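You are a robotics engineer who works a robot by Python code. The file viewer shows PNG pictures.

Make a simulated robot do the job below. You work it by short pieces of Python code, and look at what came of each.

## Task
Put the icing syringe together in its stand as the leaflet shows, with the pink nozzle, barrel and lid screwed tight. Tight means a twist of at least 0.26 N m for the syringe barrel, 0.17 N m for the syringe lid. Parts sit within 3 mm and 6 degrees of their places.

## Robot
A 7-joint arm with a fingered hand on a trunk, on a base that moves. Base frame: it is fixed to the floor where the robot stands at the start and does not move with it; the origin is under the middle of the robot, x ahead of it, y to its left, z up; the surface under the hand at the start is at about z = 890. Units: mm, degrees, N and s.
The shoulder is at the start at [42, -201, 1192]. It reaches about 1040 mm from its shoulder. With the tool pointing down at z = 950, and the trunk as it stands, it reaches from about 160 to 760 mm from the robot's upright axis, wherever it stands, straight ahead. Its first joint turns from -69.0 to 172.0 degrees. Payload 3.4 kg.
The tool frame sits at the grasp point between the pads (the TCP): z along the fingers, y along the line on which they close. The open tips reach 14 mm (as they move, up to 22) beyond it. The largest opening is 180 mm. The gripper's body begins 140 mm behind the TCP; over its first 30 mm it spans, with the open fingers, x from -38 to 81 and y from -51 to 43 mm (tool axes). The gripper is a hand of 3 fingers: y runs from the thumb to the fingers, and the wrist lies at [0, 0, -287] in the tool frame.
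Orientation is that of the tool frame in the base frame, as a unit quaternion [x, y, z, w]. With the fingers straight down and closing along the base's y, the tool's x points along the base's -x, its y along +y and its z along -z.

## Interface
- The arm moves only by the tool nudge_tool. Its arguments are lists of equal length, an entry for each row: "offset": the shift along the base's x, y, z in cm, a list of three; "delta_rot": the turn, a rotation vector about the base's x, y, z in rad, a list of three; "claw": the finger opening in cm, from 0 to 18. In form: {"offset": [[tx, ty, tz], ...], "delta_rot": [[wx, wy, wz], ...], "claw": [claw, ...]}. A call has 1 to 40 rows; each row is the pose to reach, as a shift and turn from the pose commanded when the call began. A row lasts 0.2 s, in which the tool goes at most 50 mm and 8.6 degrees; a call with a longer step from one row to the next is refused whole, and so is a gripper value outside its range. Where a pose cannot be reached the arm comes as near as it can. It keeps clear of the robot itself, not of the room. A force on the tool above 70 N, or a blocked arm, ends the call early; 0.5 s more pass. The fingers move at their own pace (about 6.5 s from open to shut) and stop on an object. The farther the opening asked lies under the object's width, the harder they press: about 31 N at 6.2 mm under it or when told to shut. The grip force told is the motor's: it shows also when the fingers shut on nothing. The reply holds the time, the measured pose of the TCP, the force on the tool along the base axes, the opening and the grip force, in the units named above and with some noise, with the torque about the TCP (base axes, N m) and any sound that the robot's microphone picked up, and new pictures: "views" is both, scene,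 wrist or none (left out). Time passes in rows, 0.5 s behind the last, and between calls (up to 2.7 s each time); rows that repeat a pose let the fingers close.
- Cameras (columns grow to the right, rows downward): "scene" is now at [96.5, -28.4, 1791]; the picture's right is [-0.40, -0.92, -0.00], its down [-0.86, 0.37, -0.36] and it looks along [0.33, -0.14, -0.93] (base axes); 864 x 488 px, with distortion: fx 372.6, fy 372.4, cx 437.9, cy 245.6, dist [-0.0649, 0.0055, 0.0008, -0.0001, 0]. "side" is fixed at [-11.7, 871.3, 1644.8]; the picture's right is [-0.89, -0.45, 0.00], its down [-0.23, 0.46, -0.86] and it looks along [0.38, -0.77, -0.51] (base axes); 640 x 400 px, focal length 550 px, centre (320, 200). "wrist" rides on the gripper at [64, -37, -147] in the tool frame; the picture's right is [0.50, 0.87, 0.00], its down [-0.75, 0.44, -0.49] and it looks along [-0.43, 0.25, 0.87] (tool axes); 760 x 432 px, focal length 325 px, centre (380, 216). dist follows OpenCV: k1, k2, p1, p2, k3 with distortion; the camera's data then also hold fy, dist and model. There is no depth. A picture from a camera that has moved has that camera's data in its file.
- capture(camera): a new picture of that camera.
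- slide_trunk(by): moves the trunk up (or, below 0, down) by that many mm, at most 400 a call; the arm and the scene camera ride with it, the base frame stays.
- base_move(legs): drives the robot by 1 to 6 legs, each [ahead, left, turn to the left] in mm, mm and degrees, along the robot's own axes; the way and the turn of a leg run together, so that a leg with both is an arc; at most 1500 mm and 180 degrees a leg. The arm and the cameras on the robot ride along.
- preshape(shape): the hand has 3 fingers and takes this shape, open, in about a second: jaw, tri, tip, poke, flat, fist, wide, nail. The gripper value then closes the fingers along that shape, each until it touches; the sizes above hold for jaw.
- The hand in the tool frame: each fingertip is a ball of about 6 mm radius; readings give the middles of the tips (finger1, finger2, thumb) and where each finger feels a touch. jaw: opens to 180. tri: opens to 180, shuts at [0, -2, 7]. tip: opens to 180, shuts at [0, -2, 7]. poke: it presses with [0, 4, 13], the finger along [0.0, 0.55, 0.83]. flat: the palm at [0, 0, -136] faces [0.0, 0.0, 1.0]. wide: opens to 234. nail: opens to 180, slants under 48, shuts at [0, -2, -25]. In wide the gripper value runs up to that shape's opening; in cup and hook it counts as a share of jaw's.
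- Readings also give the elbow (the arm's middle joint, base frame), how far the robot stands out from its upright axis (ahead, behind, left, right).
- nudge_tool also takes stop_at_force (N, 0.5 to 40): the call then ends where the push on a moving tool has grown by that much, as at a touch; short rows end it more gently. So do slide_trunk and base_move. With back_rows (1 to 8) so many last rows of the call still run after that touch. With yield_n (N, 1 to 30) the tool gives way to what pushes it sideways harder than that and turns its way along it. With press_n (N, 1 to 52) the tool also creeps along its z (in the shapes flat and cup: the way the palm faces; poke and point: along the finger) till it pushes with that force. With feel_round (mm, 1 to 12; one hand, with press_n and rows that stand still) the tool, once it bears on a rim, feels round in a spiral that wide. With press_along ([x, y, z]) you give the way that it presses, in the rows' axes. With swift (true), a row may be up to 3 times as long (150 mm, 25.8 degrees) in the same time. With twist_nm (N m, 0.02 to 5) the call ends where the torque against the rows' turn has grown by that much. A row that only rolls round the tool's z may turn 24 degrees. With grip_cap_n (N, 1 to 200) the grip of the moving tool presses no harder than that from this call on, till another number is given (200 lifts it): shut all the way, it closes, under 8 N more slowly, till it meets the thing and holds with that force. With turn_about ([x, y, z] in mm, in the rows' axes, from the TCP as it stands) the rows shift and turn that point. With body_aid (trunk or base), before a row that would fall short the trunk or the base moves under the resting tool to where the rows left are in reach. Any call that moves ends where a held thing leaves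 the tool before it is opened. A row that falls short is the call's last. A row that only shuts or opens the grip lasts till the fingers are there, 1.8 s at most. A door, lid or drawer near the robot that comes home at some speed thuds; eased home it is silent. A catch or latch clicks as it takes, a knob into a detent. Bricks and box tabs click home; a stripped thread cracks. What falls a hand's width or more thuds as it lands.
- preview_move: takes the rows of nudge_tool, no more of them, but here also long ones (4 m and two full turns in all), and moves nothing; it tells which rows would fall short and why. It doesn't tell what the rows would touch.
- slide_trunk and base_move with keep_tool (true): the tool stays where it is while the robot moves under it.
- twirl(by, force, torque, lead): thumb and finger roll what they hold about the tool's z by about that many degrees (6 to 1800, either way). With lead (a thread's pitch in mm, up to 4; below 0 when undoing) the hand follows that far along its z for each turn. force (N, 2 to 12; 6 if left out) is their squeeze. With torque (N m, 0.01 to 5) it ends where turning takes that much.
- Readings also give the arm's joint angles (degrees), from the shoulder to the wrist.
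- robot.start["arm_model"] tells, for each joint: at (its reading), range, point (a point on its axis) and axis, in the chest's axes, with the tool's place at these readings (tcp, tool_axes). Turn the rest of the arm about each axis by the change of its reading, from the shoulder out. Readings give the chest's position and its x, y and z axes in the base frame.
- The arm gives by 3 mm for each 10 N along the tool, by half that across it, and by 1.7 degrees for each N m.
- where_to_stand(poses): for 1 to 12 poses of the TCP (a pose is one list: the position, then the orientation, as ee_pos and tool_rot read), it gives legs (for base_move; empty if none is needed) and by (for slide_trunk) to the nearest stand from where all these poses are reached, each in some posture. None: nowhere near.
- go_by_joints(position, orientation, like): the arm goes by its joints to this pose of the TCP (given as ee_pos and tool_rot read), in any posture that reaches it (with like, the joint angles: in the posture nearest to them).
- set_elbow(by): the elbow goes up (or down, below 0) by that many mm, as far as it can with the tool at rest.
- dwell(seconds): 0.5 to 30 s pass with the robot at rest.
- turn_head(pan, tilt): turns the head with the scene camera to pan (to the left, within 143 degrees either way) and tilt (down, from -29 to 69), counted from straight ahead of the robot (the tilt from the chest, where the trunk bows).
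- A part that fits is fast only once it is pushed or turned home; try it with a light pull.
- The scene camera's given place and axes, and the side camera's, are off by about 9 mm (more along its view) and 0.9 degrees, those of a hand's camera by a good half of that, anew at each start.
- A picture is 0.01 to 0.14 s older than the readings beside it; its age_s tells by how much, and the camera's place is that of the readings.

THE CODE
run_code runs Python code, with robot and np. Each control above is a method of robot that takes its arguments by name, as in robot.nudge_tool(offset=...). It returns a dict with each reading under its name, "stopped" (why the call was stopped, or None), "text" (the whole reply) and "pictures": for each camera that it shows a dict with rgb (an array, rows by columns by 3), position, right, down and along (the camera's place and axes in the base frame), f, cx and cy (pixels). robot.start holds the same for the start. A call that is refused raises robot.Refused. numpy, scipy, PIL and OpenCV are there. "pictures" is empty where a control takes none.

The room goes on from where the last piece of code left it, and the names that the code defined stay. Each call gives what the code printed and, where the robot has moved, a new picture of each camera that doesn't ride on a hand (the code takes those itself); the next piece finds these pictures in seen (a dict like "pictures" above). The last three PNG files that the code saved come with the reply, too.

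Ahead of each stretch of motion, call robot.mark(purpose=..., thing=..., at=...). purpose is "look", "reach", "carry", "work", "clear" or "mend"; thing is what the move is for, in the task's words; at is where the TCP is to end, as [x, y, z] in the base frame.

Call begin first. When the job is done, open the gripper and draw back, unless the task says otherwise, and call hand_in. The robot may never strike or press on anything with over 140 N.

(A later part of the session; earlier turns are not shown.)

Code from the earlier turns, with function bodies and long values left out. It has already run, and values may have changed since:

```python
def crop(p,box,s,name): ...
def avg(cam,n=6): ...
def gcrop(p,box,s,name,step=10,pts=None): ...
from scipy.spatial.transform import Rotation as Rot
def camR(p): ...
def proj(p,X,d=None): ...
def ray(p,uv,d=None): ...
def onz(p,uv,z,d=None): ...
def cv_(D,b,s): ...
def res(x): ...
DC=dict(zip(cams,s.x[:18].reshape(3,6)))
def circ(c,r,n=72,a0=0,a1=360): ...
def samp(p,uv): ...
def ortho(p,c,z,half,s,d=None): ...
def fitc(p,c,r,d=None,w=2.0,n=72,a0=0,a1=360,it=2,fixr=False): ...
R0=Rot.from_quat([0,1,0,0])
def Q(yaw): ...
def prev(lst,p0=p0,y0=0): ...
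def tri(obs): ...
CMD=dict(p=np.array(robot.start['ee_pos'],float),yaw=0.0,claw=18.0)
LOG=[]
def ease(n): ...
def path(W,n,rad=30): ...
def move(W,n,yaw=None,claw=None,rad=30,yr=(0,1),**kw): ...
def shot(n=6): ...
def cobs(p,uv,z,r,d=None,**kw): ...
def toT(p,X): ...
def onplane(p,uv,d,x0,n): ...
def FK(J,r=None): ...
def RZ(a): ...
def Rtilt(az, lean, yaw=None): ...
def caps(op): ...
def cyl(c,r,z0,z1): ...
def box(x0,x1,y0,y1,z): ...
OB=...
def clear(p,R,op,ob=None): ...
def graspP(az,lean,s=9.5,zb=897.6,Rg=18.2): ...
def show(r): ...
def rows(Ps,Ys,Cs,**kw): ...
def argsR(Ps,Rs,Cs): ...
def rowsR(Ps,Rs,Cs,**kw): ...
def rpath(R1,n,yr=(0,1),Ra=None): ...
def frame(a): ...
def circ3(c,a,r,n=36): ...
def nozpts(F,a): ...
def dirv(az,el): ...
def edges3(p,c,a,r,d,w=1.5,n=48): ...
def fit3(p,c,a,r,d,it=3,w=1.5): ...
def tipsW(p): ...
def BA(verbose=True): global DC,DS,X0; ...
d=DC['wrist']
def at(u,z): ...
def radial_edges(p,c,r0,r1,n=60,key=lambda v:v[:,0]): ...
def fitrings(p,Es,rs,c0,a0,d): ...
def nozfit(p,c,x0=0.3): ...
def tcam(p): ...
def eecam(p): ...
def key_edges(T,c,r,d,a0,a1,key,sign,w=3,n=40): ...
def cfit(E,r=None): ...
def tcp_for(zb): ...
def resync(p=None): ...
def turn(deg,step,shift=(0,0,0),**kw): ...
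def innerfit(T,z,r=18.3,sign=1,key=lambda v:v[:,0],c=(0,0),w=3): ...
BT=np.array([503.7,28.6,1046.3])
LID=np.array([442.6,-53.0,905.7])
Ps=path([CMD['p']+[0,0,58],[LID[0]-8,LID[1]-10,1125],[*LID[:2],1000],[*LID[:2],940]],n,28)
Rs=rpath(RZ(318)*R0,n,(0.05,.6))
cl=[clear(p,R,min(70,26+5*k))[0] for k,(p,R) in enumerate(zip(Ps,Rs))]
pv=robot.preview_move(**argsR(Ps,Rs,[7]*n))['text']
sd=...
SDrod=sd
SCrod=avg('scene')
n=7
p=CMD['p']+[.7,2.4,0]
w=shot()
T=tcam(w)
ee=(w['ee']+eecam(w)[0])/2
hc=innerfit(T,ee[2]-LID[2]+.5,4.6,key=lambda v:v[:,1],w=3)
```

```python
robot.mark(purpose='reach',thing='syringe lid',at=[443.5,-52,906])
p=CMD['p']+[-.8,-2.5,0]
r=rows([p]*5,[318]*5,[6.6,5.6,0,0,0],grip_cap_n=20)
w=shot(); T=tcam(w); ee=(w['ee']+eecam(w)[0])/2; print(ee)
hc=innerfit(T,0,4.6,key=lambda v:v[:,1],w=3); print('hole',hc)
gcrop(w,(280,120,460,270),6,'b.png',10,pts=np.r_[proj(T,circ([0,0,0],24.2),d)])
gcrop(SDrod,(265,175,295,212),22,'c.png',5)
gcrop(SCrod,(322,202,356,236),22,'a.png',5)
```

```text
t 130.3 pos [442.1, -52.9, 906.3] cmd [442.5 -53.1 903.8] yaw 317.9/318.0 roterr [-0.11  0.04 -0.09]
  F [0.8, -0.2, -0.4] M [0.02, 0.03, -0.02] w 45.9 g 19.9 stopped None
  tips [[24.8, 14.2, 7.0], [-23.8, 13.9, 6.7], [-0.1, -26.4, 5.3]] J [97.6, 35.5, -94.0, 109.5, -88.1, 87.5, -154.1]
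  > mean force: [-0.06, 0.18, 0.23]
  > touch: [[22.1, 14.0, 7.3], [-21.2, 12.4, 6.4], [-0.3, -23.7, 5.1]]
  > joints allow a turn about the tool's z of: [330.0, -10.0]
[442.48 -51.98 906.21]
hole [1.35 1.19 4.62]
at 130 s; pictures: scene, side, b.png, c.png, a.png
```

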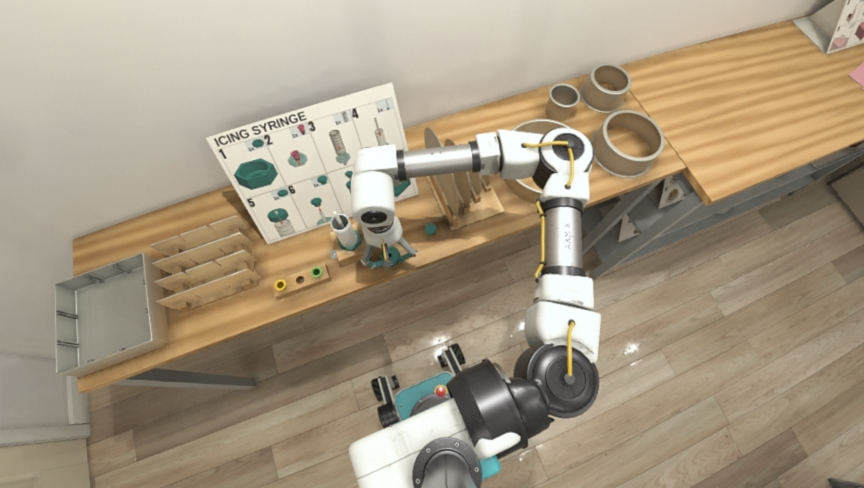

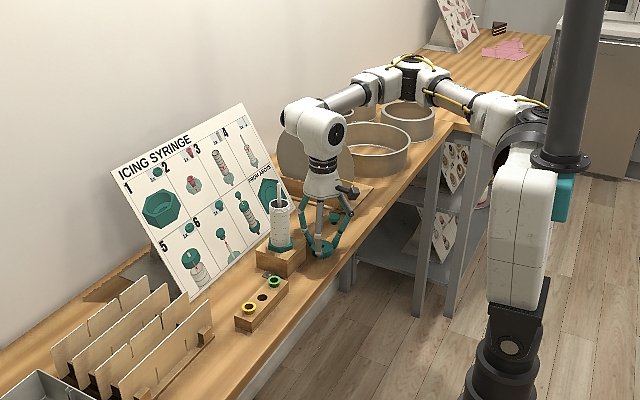

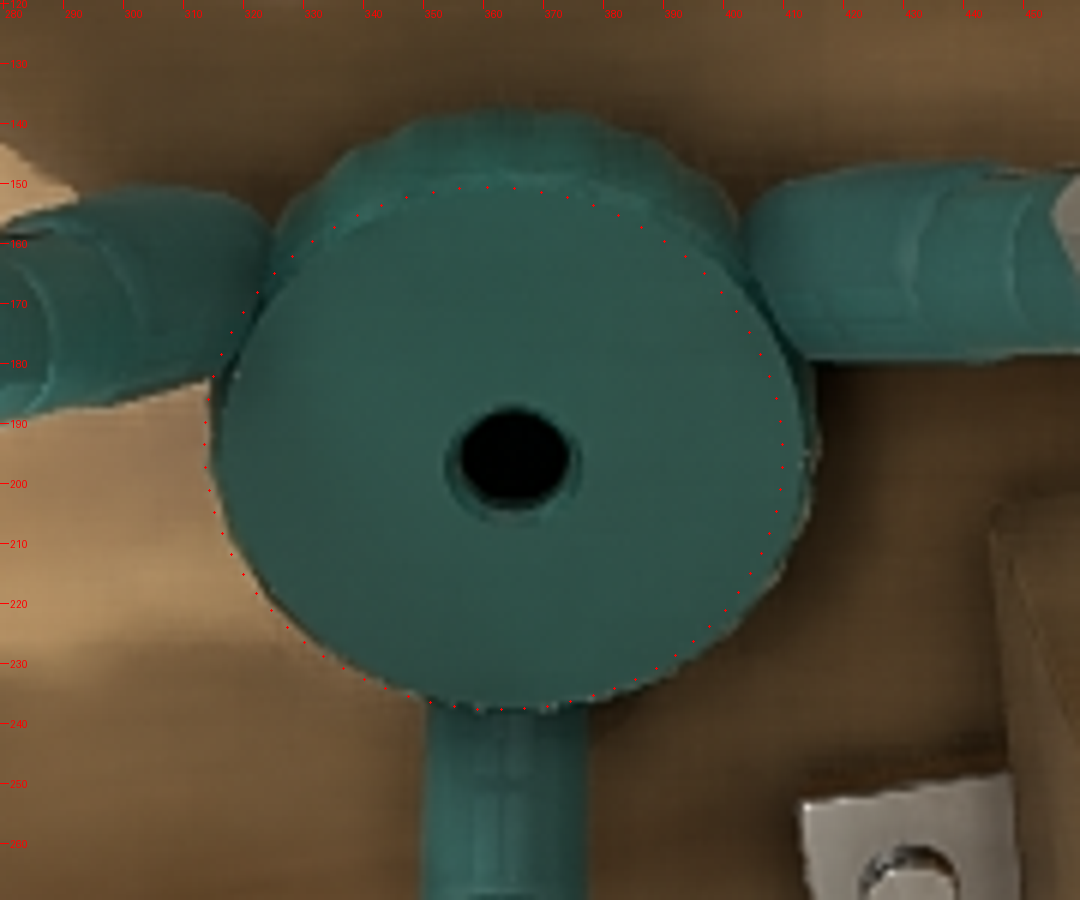

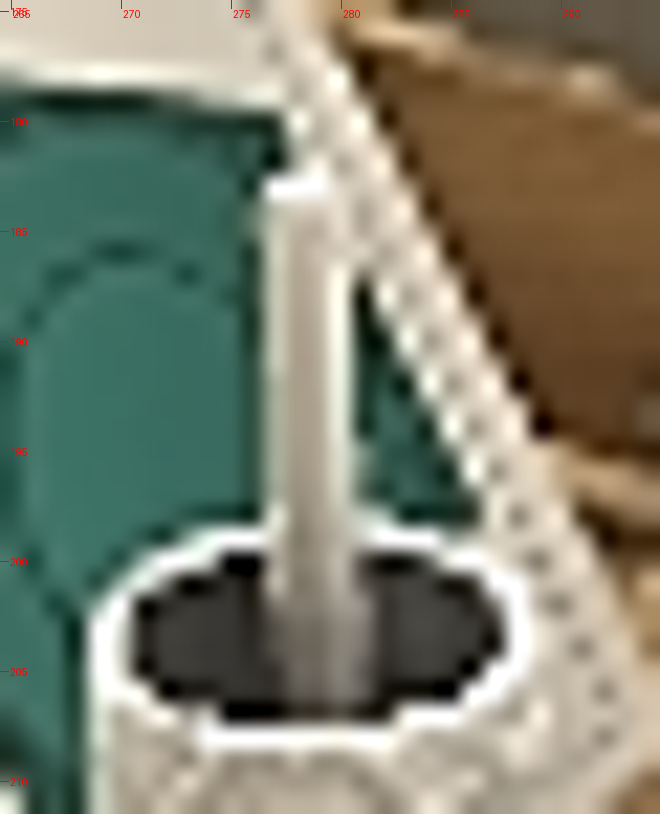

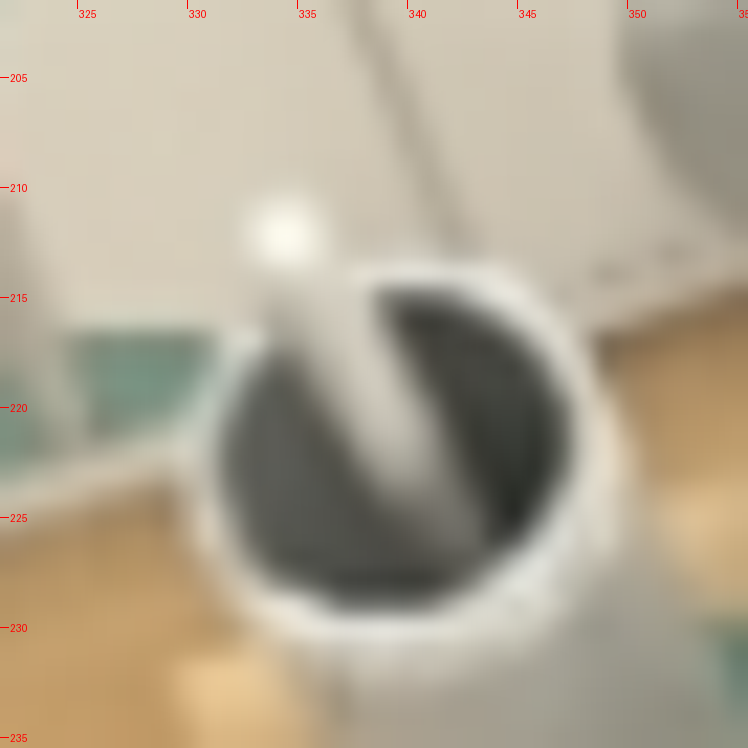

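```python
rt=tri([(SDrod,(278.1,182.8),DC['side']),(SCrod,(334.4,212.2),DC['scene'])]); bt=tri([(SDrod,(278.9,203.4),DC['side']),(SCrod,(339.5,221.9),DC['scene'])]); print(rt,bt,rt-bt)
robot.mark(purpose='carry',thing='syringe lid',at=[503.7,27,1052])
pe=np.array([BT[0],BT[1],1103])-CMD['R'].apply([1.2,1.3,0])+[0,-.5,-1]
r=move([[*CMD['p'][:2],1140],[pe[0],pe[1],1140],pe],22,rad=36)
w=shot(); T=tcam(w); ee=(w['ee']+eecam(w)[0])/2; print(ee); zb=ee[2]-BT[2]
hc=innerfit(T,0,4.6,key=lambda v:v[:,1],w=3); print('hole',hc)
gcrop(w,(290,80,440,250),7,'b.png',10,pts=np.r_[proj(T,circ([1.2,1.3,zb],20.8),d),proj(T,circ([1.2,1.3,ee[2]-951.2],21),d)])
sd=avg('side'); gcrop(sd,(255,160,305,215),16,'c.png',5)
```

```text
[ 503.73   26.67 1095.24] [ 503.93   27.03 1046.16] [-0.2  -0.36 49.09]
t 135.2 pos [503.3, 25.0, 1103.6] cmd [ 503.72   26.33 1102.  ] yaw 317.9/318.0 roterr [-0.   -0.   -0.09]
  F [0.8, 0.4, -0.6] M [0.0, 0.02, -0.02] w 46.0 g 20.3 stopped None
  tips [[25.1, 16.0, 6.5], [-24.9, 15.0, 6.5], [-0.1, -26.5, 6.1]] J [112.7, 20.0, -86.6, 84.5, -73.5, 101.3, -161.3]
  > touch: [[22.1, 13.8, 6.6], [-20.1, 14.0, 7.0], [-0.5, -22.9, 5.4]]
  > joints allow a turn about the tool's z of: [360.0, -10.0]
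[ 503.86   25.9  1103.3 ]
hole [0.89 1.11 4.88]
at 135 s; pictures: scene, side, b.png, c.png
```

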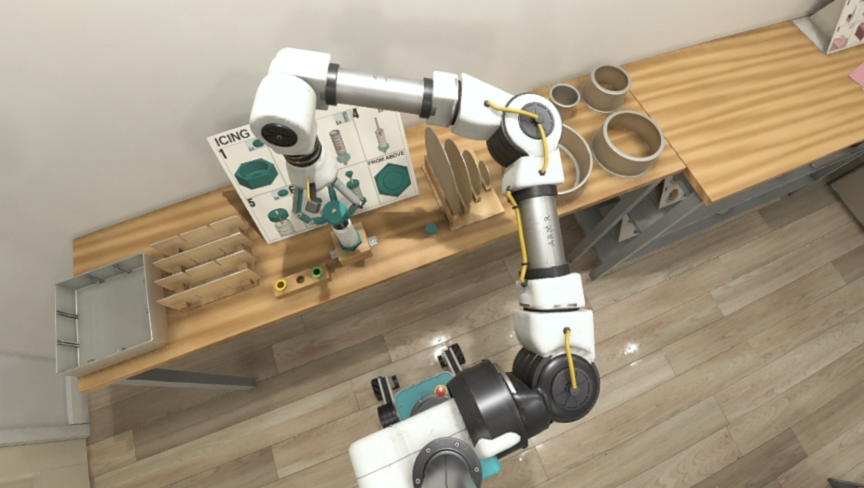

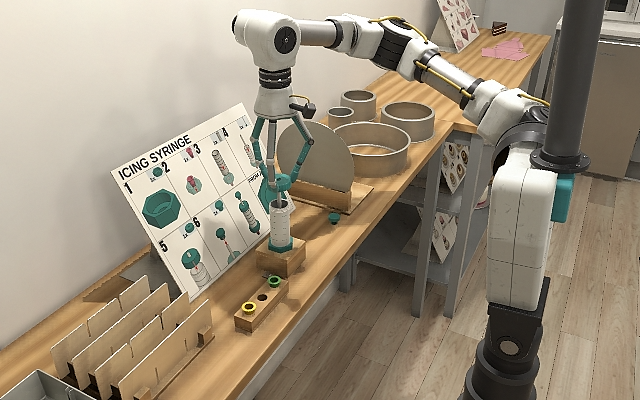

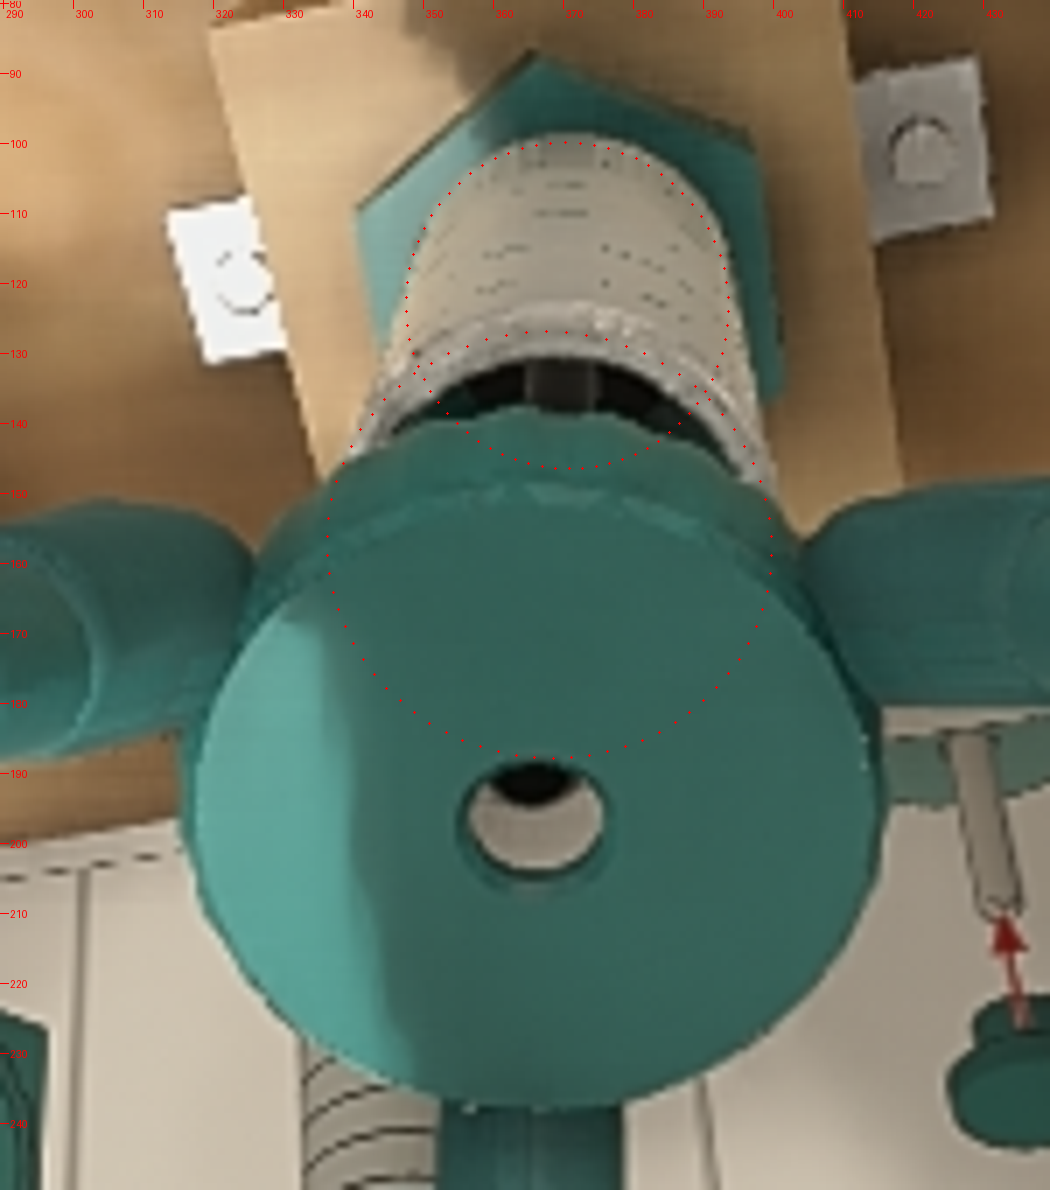

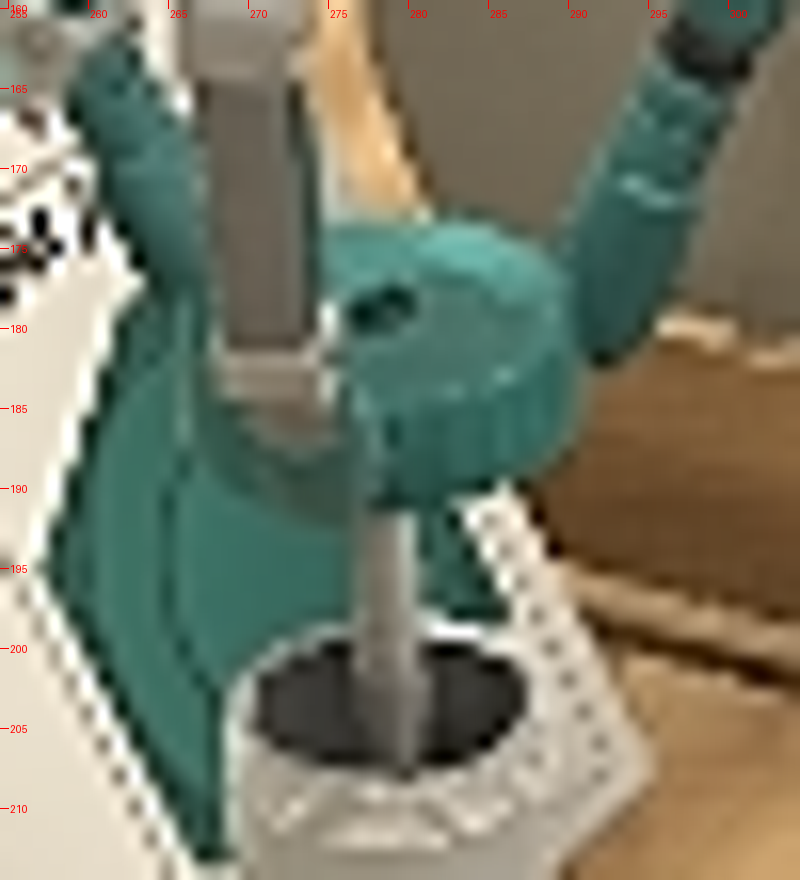

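```python
robot.mark(purpose='carry',thing='syringe lid',at=[503.7,26,1053])
p=CMD['p']+[0,.5,0]; n=15
r=rows([p-[0,0,z] for z in np.r_[1.5,4,7,10,np.linspace(14,56,n-4)]],[318]*n,[0]*n,stop_at_force=5)
w=shot(); T=tcam(w); ee=(w['ee']+eecam(w)[0])/2; print(ee)
gcrop(w,(290,80,440,270),6,'b.png',10,pts=np.r_[proj(T,circ([1.2,1.3,0],24.2),d),proj(T,circ([1.2,1.3,ee[2]-951.2],21),d)])
sd=avg('side'); gcrop(sd,(255,170,305,225),16,'c.png',5)
```

```text
t 138.8 pos [503.1, 26.8, 1055.0] cmd [ 503.72   26.83 1046.  ] yaw 317.9/318.0 roterr [-0.04 -0.11 -0.09]
  F [-0.1, 1.4, 1.7] M [0.03, -0.04, 0.01] w 46.3 g 20.4 stopped stopped in row 15: the force on the tool changed by as much as was asked; the commanded pose now lies on the row's line, as far along as the tool got
  tips [[25.4, 16.5, 6.5], [-24.9, 15.0, 6.5], [-0.1, -26.5, 6.1]] J [108.7, 20.9, -88.0, 87.6, -76.7, 97.8, -160.1]
  > touch: [[21.8, 13.8, 6.9], [-21.0, 13.6, 7.4], [0.4, -23.4, 5.8]]
  > joints allow a turn about the tool's z of: [360.0, -10.0]
  > stopped in row 15: the force on the tool changed by as much as was asked; the commanded pose now lies on the row's line, as far along as the tool got
[ 503.22   26.97 1055.15]
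at 139 s; pictures: scene, side, b.png, c.png
```

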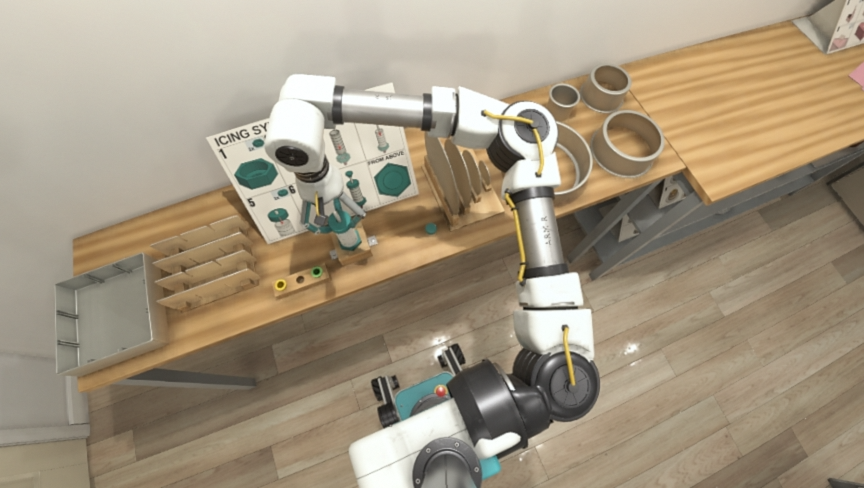

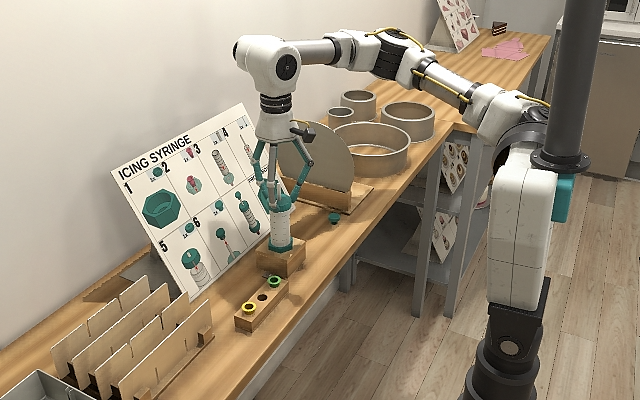

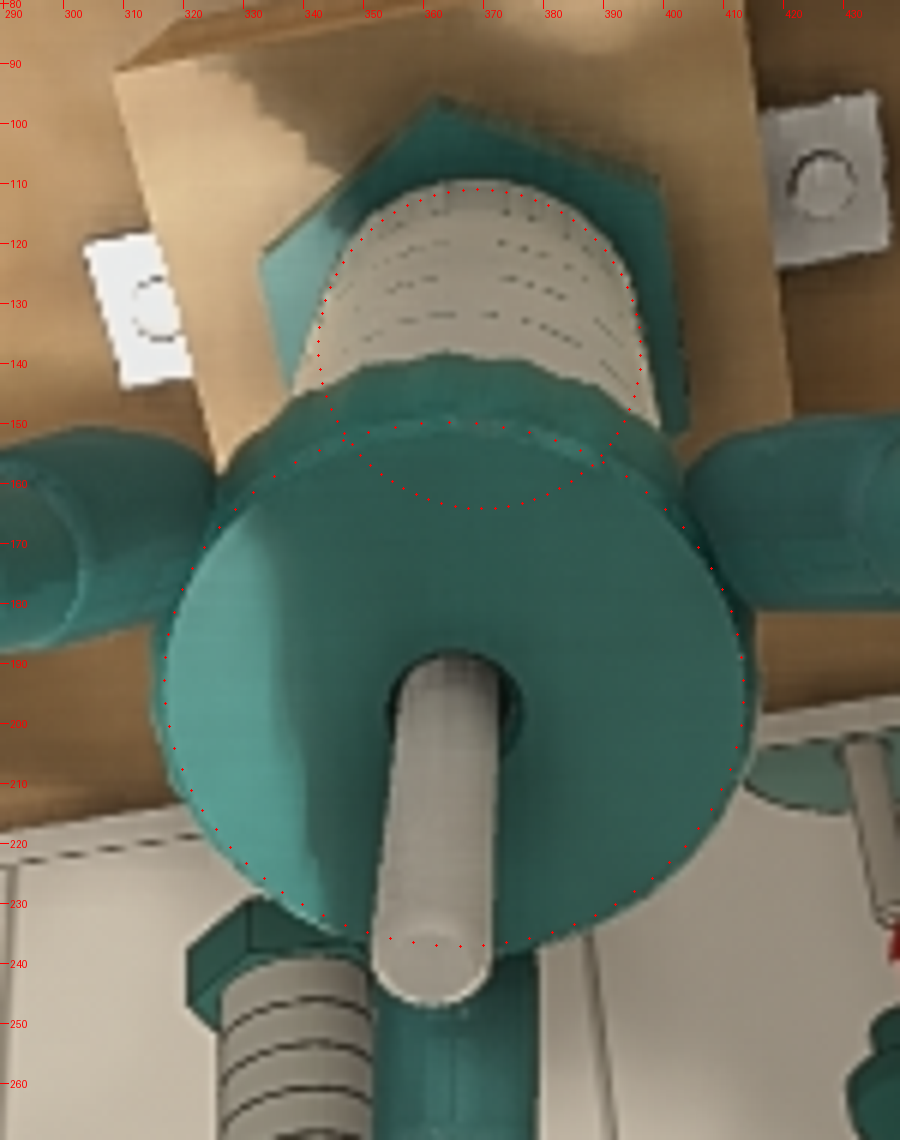

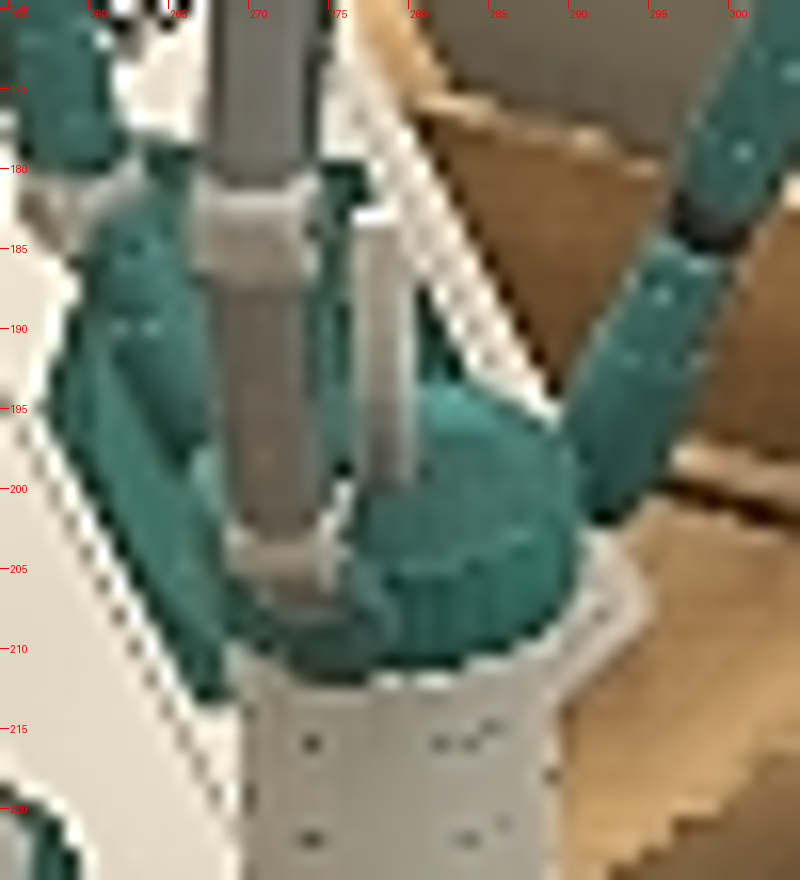

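```python
resync([503.2,26.9,1055.1]); CMD['R']=RZ(318)*R0
def turnE(angles,off,**kw):
    y0=CMD['yaw']; Rb=CMD['R']; o=Rb.apply([off[0],off[1],0]); c=CMD['p']+o
    r=rows([c-RZ(a).apply(o) for a in angles],y0+np.array(angles),[CMD['claw']]*len(angles),**kw)
    if r['stopped']:
        M=Rot.from_quat(r['tool_rot']).as_matrix(); y=np.degrees(np.arctan2(-M[0,1],M[1,1])); y+=360*round((y0+angles[-1]/2-y)/360)
        CMD['yaw']=y; CMD['R']=RZ(y-y0)*Rb; resync()
    CMD['p'][2]=r['ee_pos'][2]; return r
robot.mark(purpose='work',thing='syringe lid',at=[503.5,28,1052])
r=turnE(-8.0*np.arange(1,31),(1.0,1.1),press_n=4,twist_nm=0.13)
if not r['stopped']: r=turnE(-4.4*np.arange(1,21),(1.0,1.1),press_n=4,twist_nm=0.12)
w=shot(); T=tcam(w); ee=(w['ee']+eecam(w)[0])/2; print(ee)
gcrop(w,(290,80,440,270),6,'b.png',10,pts=np.r_[proj(T,circ([1.2,1.3,0],24.2),d),proj(T,circ([1.2,1.3,ee[2]-951.2],21),d)])
sd=avg('side'); gcrop(sd,(255,170,305,225),16,'c.png',5)
```

```text
t 145.4 pos [504.8, 29.4, 1052.7] cmd [ 504.48   29.14 1055.1 ] yaw 78.1/78.0 roterr [ 0.14 -0.18  0.07]
  F [2.2, 0.6, 4.6] M [0.01, -0.02, 0.05] w 45.0 g 19.9 stopped None
  tips [[25.4, 16.5, 6.5], [-24.9, 15.0, 6.5], [0.2, -26.5, 6.5]] J [119.7, 20.4, -103.5, 88.4, -66.2, 86.7, 76.3]
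  > touch: [[22.1, 15.0, 6.4], [-20.4, 14.3, 7.2], [-0.1, -23.1, 6.9]]
  > joints allow a turn about the tool's z of: [120.0, -250.0]
t 150.0 pos [503.8, 26.4, 1053.1] cmd [ 503.99   27.13 1052.7 ] yaw 350.0/-10.0 roterr [ 0.2  -0.36  0.02]
  F [2.0, -0.2, 4.2] M [0.01, -0.07, 0.02] w 45.2 g 19.7 stopped None
  tips [[24.9, 15.4, 5.4], [-24.9, 15.0, 6.5], [0.2, -26.5, 6.5]] J [126.7, 19.1, -113.3, 89.4, -59.2, 80.2, 161.3]
  > touch: [[22.3, 14.2, 5.9], [-20.7, 13.9, 6.8], [-0.9, -23.1, 6.7]]
  > joints allow a turn about the tool's z of: [30.0, -340.0]
[ 503.98   27.13 1053.12]
at 150 s; pictures: scene, side, b.png, c.png
```

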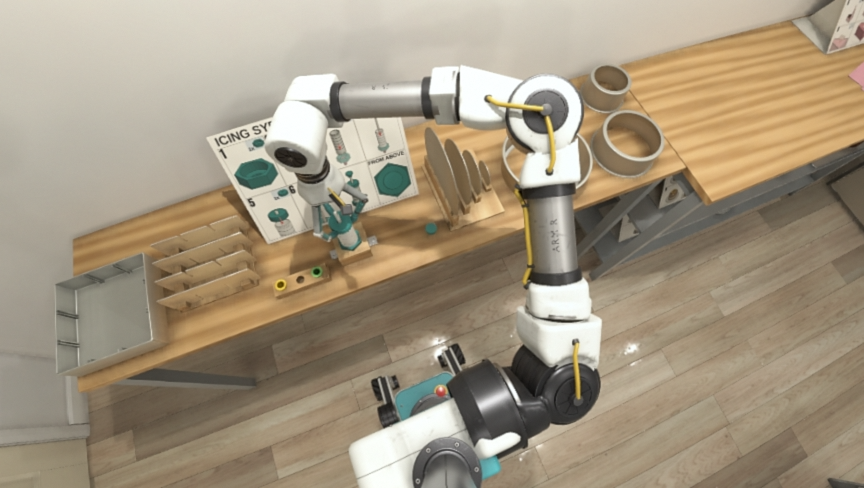

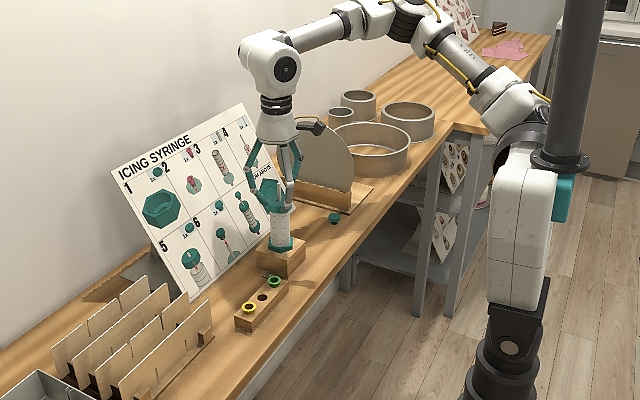

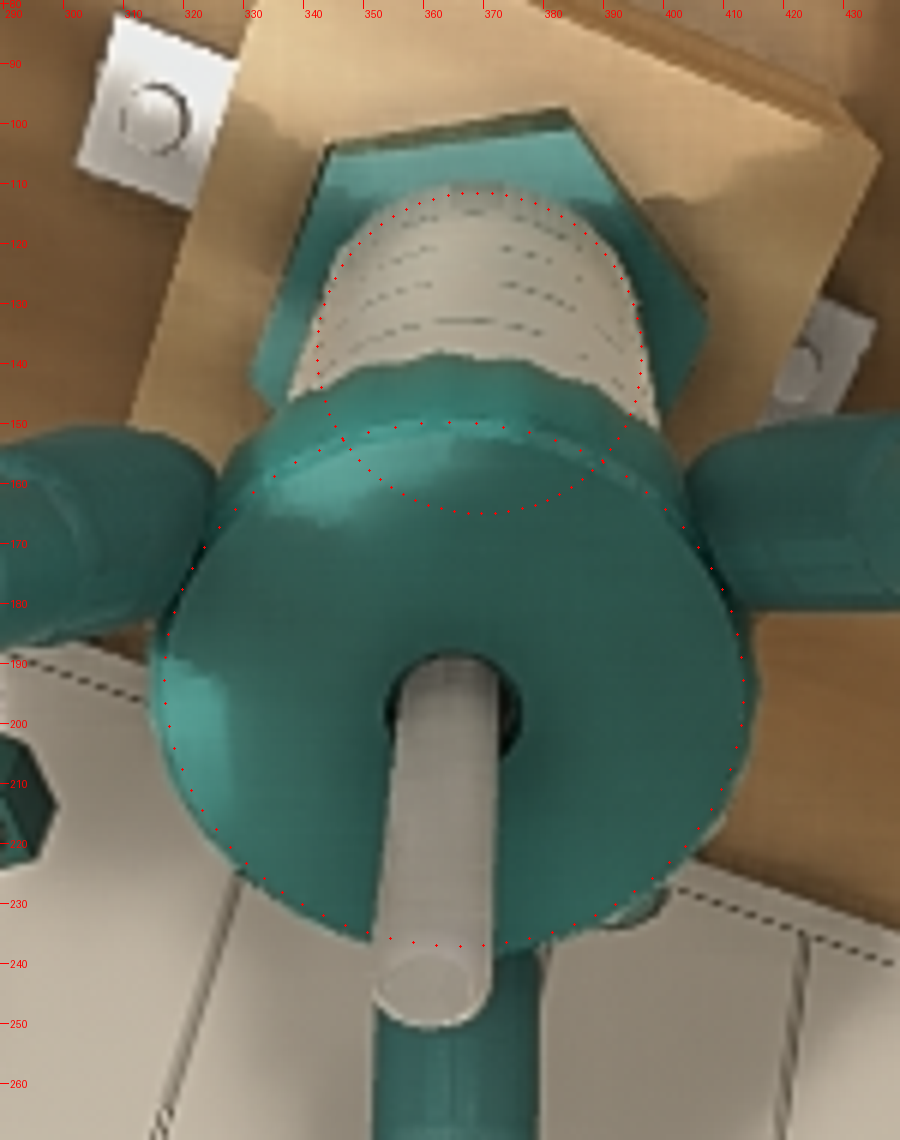

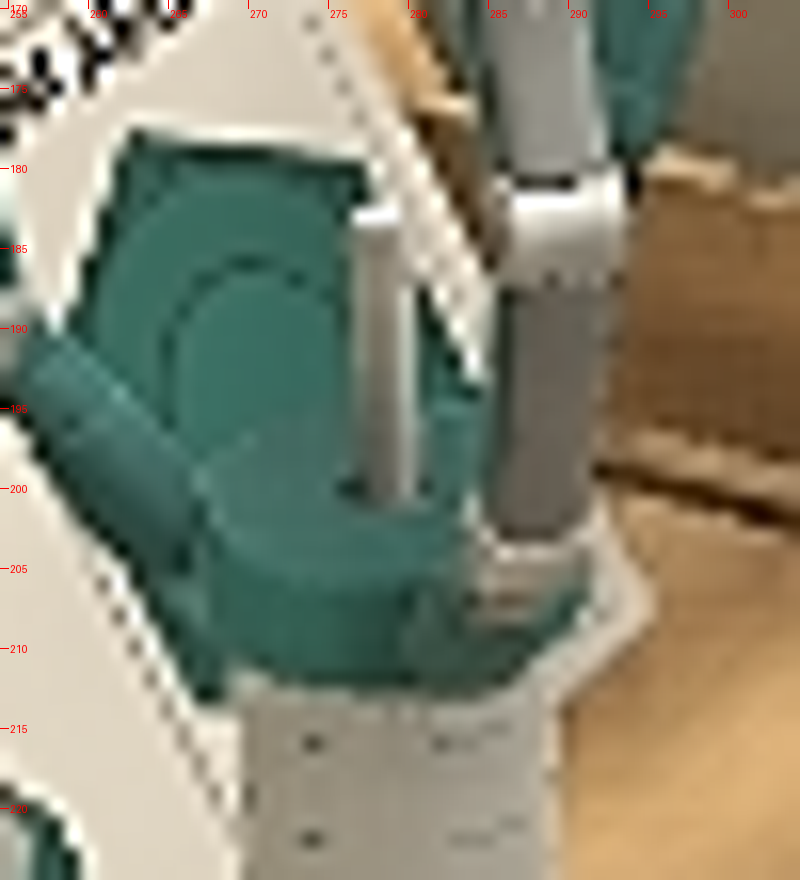

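```python
def rewind(yaw1,op,shift=(0,0,0)):
    y0=CMD['yaw']; p=CMD['p']+[0,0,.6]
    rows([p]*2,[y0]*2,[op]*2)
    n=int(np.ceil(abs(yaw1-y0)/18)); t=np.arange(1,n+1)/n; e=.6*t+.4*(.5-.5*np.cos(np.pi*t))
    return rows([p]*n,y0+(yaw1-y0)*e,[op]*n)
robot.mark(purpose='reach',thing='syringe lid',at=[503.5,28,1053])
r=rewind(318,6.8)
w=shot(); T=tcam(w); ee=(w['ee']+eecam(w)[0])/2; print(ee)
gcrop(w,(290,80,440,270),6,'b.png',10,pts=np.r_[proj(T,circ([0,0,ee[2]-1053.3],24.2),d)])
lc=cfit(key_edges(T,[0,0,ee[2]-1052.8],25,d,70,230,lambda v:v[:,0]-v[:,1],1,w=3.5,n=50)); print(lc)
```

```text
t 151.6 pos [504.7, 26.9, 1052.6] cmd [ 503.99   27.13 1053.7 ] yaw 350.1/-10.0 roterr [ 0.21 -0.25  0.13]
  F [-1.5, 0.2, 0.6] M [0.0, 0.02, -0.01] w 67.9 g 0.1 stopped None
  tips [[35.0, 20.3, 7.1], [-34.8, 19.1, 7.3], [-0.4, -39.3, 7.6]] J [126.6, 19.0, -113.4, 89.3, -59.2, 80.1, 161.2]
  > joints allow a turn about the tool's z of: [30.0, -340.0]
t 156.3 pos [504.6, 25.4, 1050.4] cmd [ 503.99   27.13 1053.7 ] yaw 318.1/318.0 roterr [-0.04 -0.11  0.06]
  F [0.3, 0.2, -0.7] M [0.02, 0.01, 0.05] w 67.1 g 0.1 stopped None
  tips [[35.0, 20.3, 7.1], [-34.8, 19.1, 7.3], [-0.5, -41.1, 7.9]] J [104.6, 20.7, -83.0, 87.8, -80.5, 101.0, -159.5]
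  > joints allow a turn about the tool's z of: [360.0, -10.0]
[ 504.95   26.01 1050.31]
[ 1.78  0.84 24.95]
at 156 s; pictures: scene, side, b.png
```

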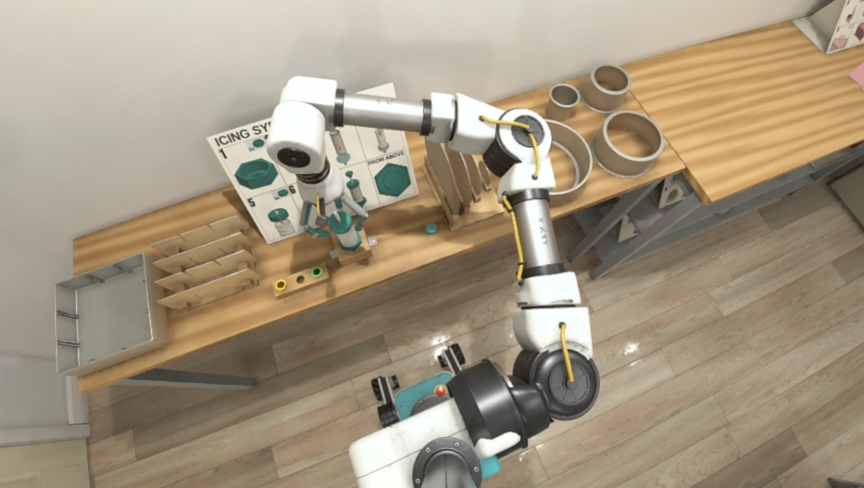

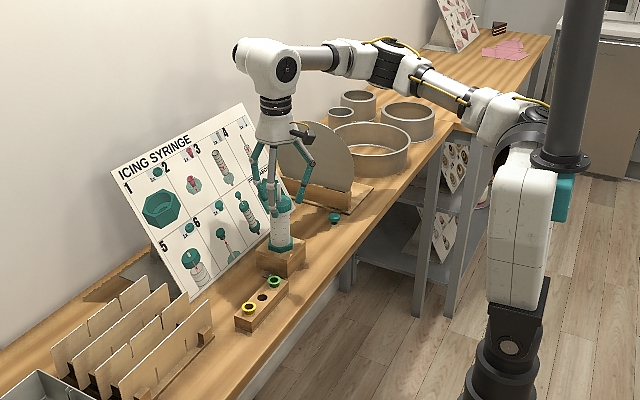

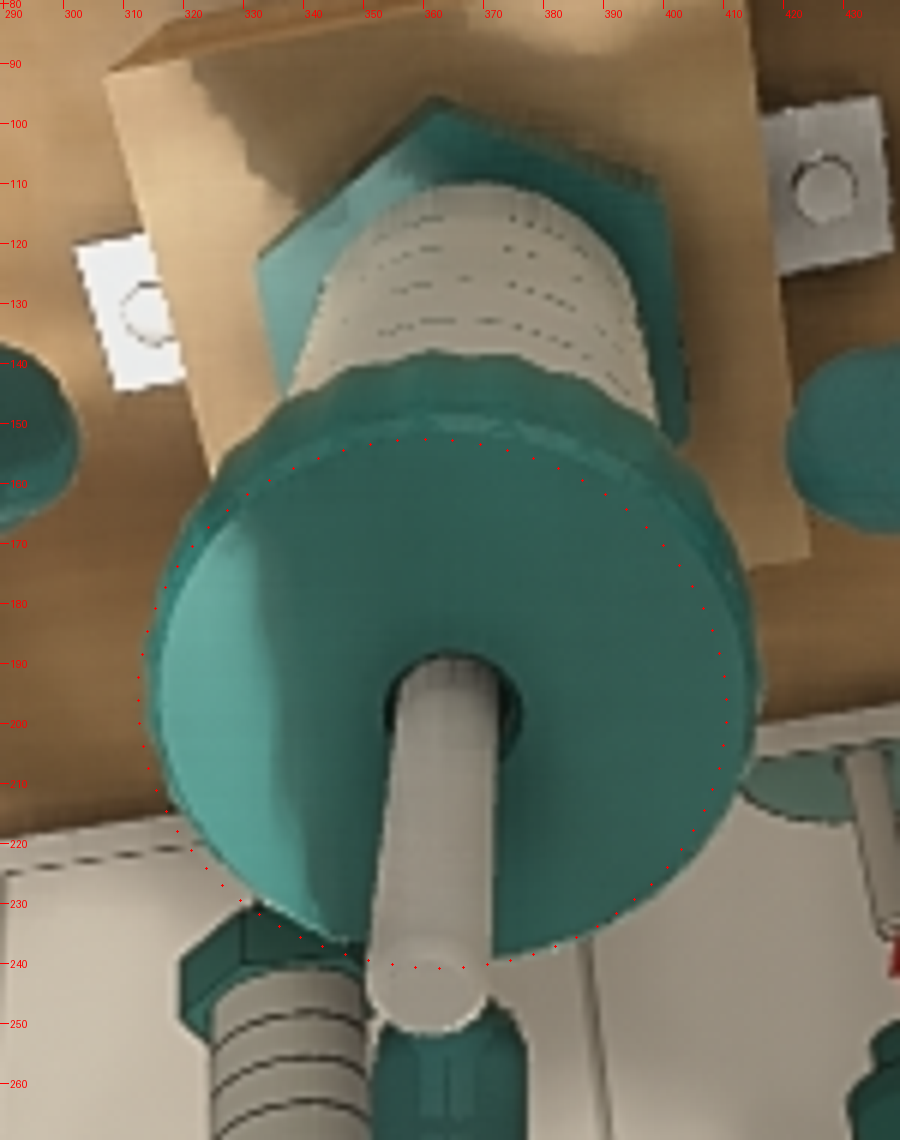

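```python
robot.mark(purpose='work',thing='syringe lid',at=[503.8,28,1050])
p=CMD['p']+[-.6,1.8,1.0]
r=rows([p]*4,[318]*4,[6.0,0,0,0],grip_cap_n=22)
CMD['p'][2]=r['ee_pos'][2]
r=turnE(-5.0*np.arange(1,34),(0,0),press_n=4,twist_nm=0.13)
if not r['stopped']: r=turnE(-4.9*np.arange(1,34),(0,0),press_n=4,twist_nm=0.12)
w=shot(); T=tcam(w); ee=(w['ee']+eecam(w)[0])/2; print(ee,CMD['yaw'])
gcrop(w,(290,80,440,270),6,'b.png',10,pts=np.r_[proj(T,circ([0,0,-1.5],24.2),d),proj(T,circ([0,0,ee[2]-951.2],21),d)])
sd=avg('side'); gcrop(sd,(255,170,305,225),16,'c.png',5)
```

```text
t 157.7 pos [504.8, 27.7, 1051.5] cmd [ 503.39   28.93 1054.7 ] yaw 318.1/318.0 roterr [-0.04 -0.11  0.06]
  F [-0.3, 0.7, -0.3] M [0.04, -0.05, 0.01] w 47.9 g 21.9 stopped None
  tips [[23.8, 14.0, 6.0], [-24.2, 13.9, 6.5], [-0.3, -27.7, 5.9]] J [105.6, 20.5, -84.1, 87.7, -79.7, 100.2, -159.4]
  > mean force: [0.26, 0.05, -0.16]
  > touch: [[21.7, 13.5, 5.8], [-20.3, 12.1, 6.6], [0.5, -24.2, 6.2]]
  > joints allow a turn about the tool's z of: [360.0, -10.0]
t 164.9 pos [503.2, 27.6, 1050.0] cmd [ 503.39   28.93 1051.5 ] yaw 153.2/153.0 roterr [0.14 0.08 0.18]
  F [-0.4, -1.4, 3.0] M [-0.01, -0.01, 0.04] w 48.4 g 21.6 stopped None
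  tips [[23.8, 14.0, 6.0], [-23.3, 14.6, 5.7], [-0.3, -27.7, 5.9]] J [110.7, 21.0, -91.7, 88.0, -74.7, 94.8, 4.3]
  > touch: [[22.1, 12.0, 6.7], [-21.2, 12.7, 6.7], [0.7, -24.7, 5.9]]
  > joints allow a turn about the tool's z of: [190.0, -170.0]
t 172.1 pos [503.1, 28.3, 1049.1] cmd [ 503.39   28.93 1050.  ] yaw 351.5/-8.7 roterr [ 0.21 -0.25  0.21]
  F [1.5, 1.1, 4.4] M [-0.04, -0.02, 0.05] w 48.0 g 22.4 stopped None
  tips [[23.7, 13.2, 6.3], [-24.0, 12.8, 6.2], [-0.6, -29.1, 6.6]] J [119.6, 20.5, -104.1, 89.0, -66.4, 85.9, 163.4]
  > touch: [[21.9, 11.5, 6.1], [-21.5, 12.0, 6.2], [0.6, -25.3, 6.1]]
  > joints allow a turn about the tool's z of: [10.0, -340.0]
[ 503.26   28.02 1048.74] -8.700000000000017
at 172 s; pictures: scene, side, b.png, c.png
```

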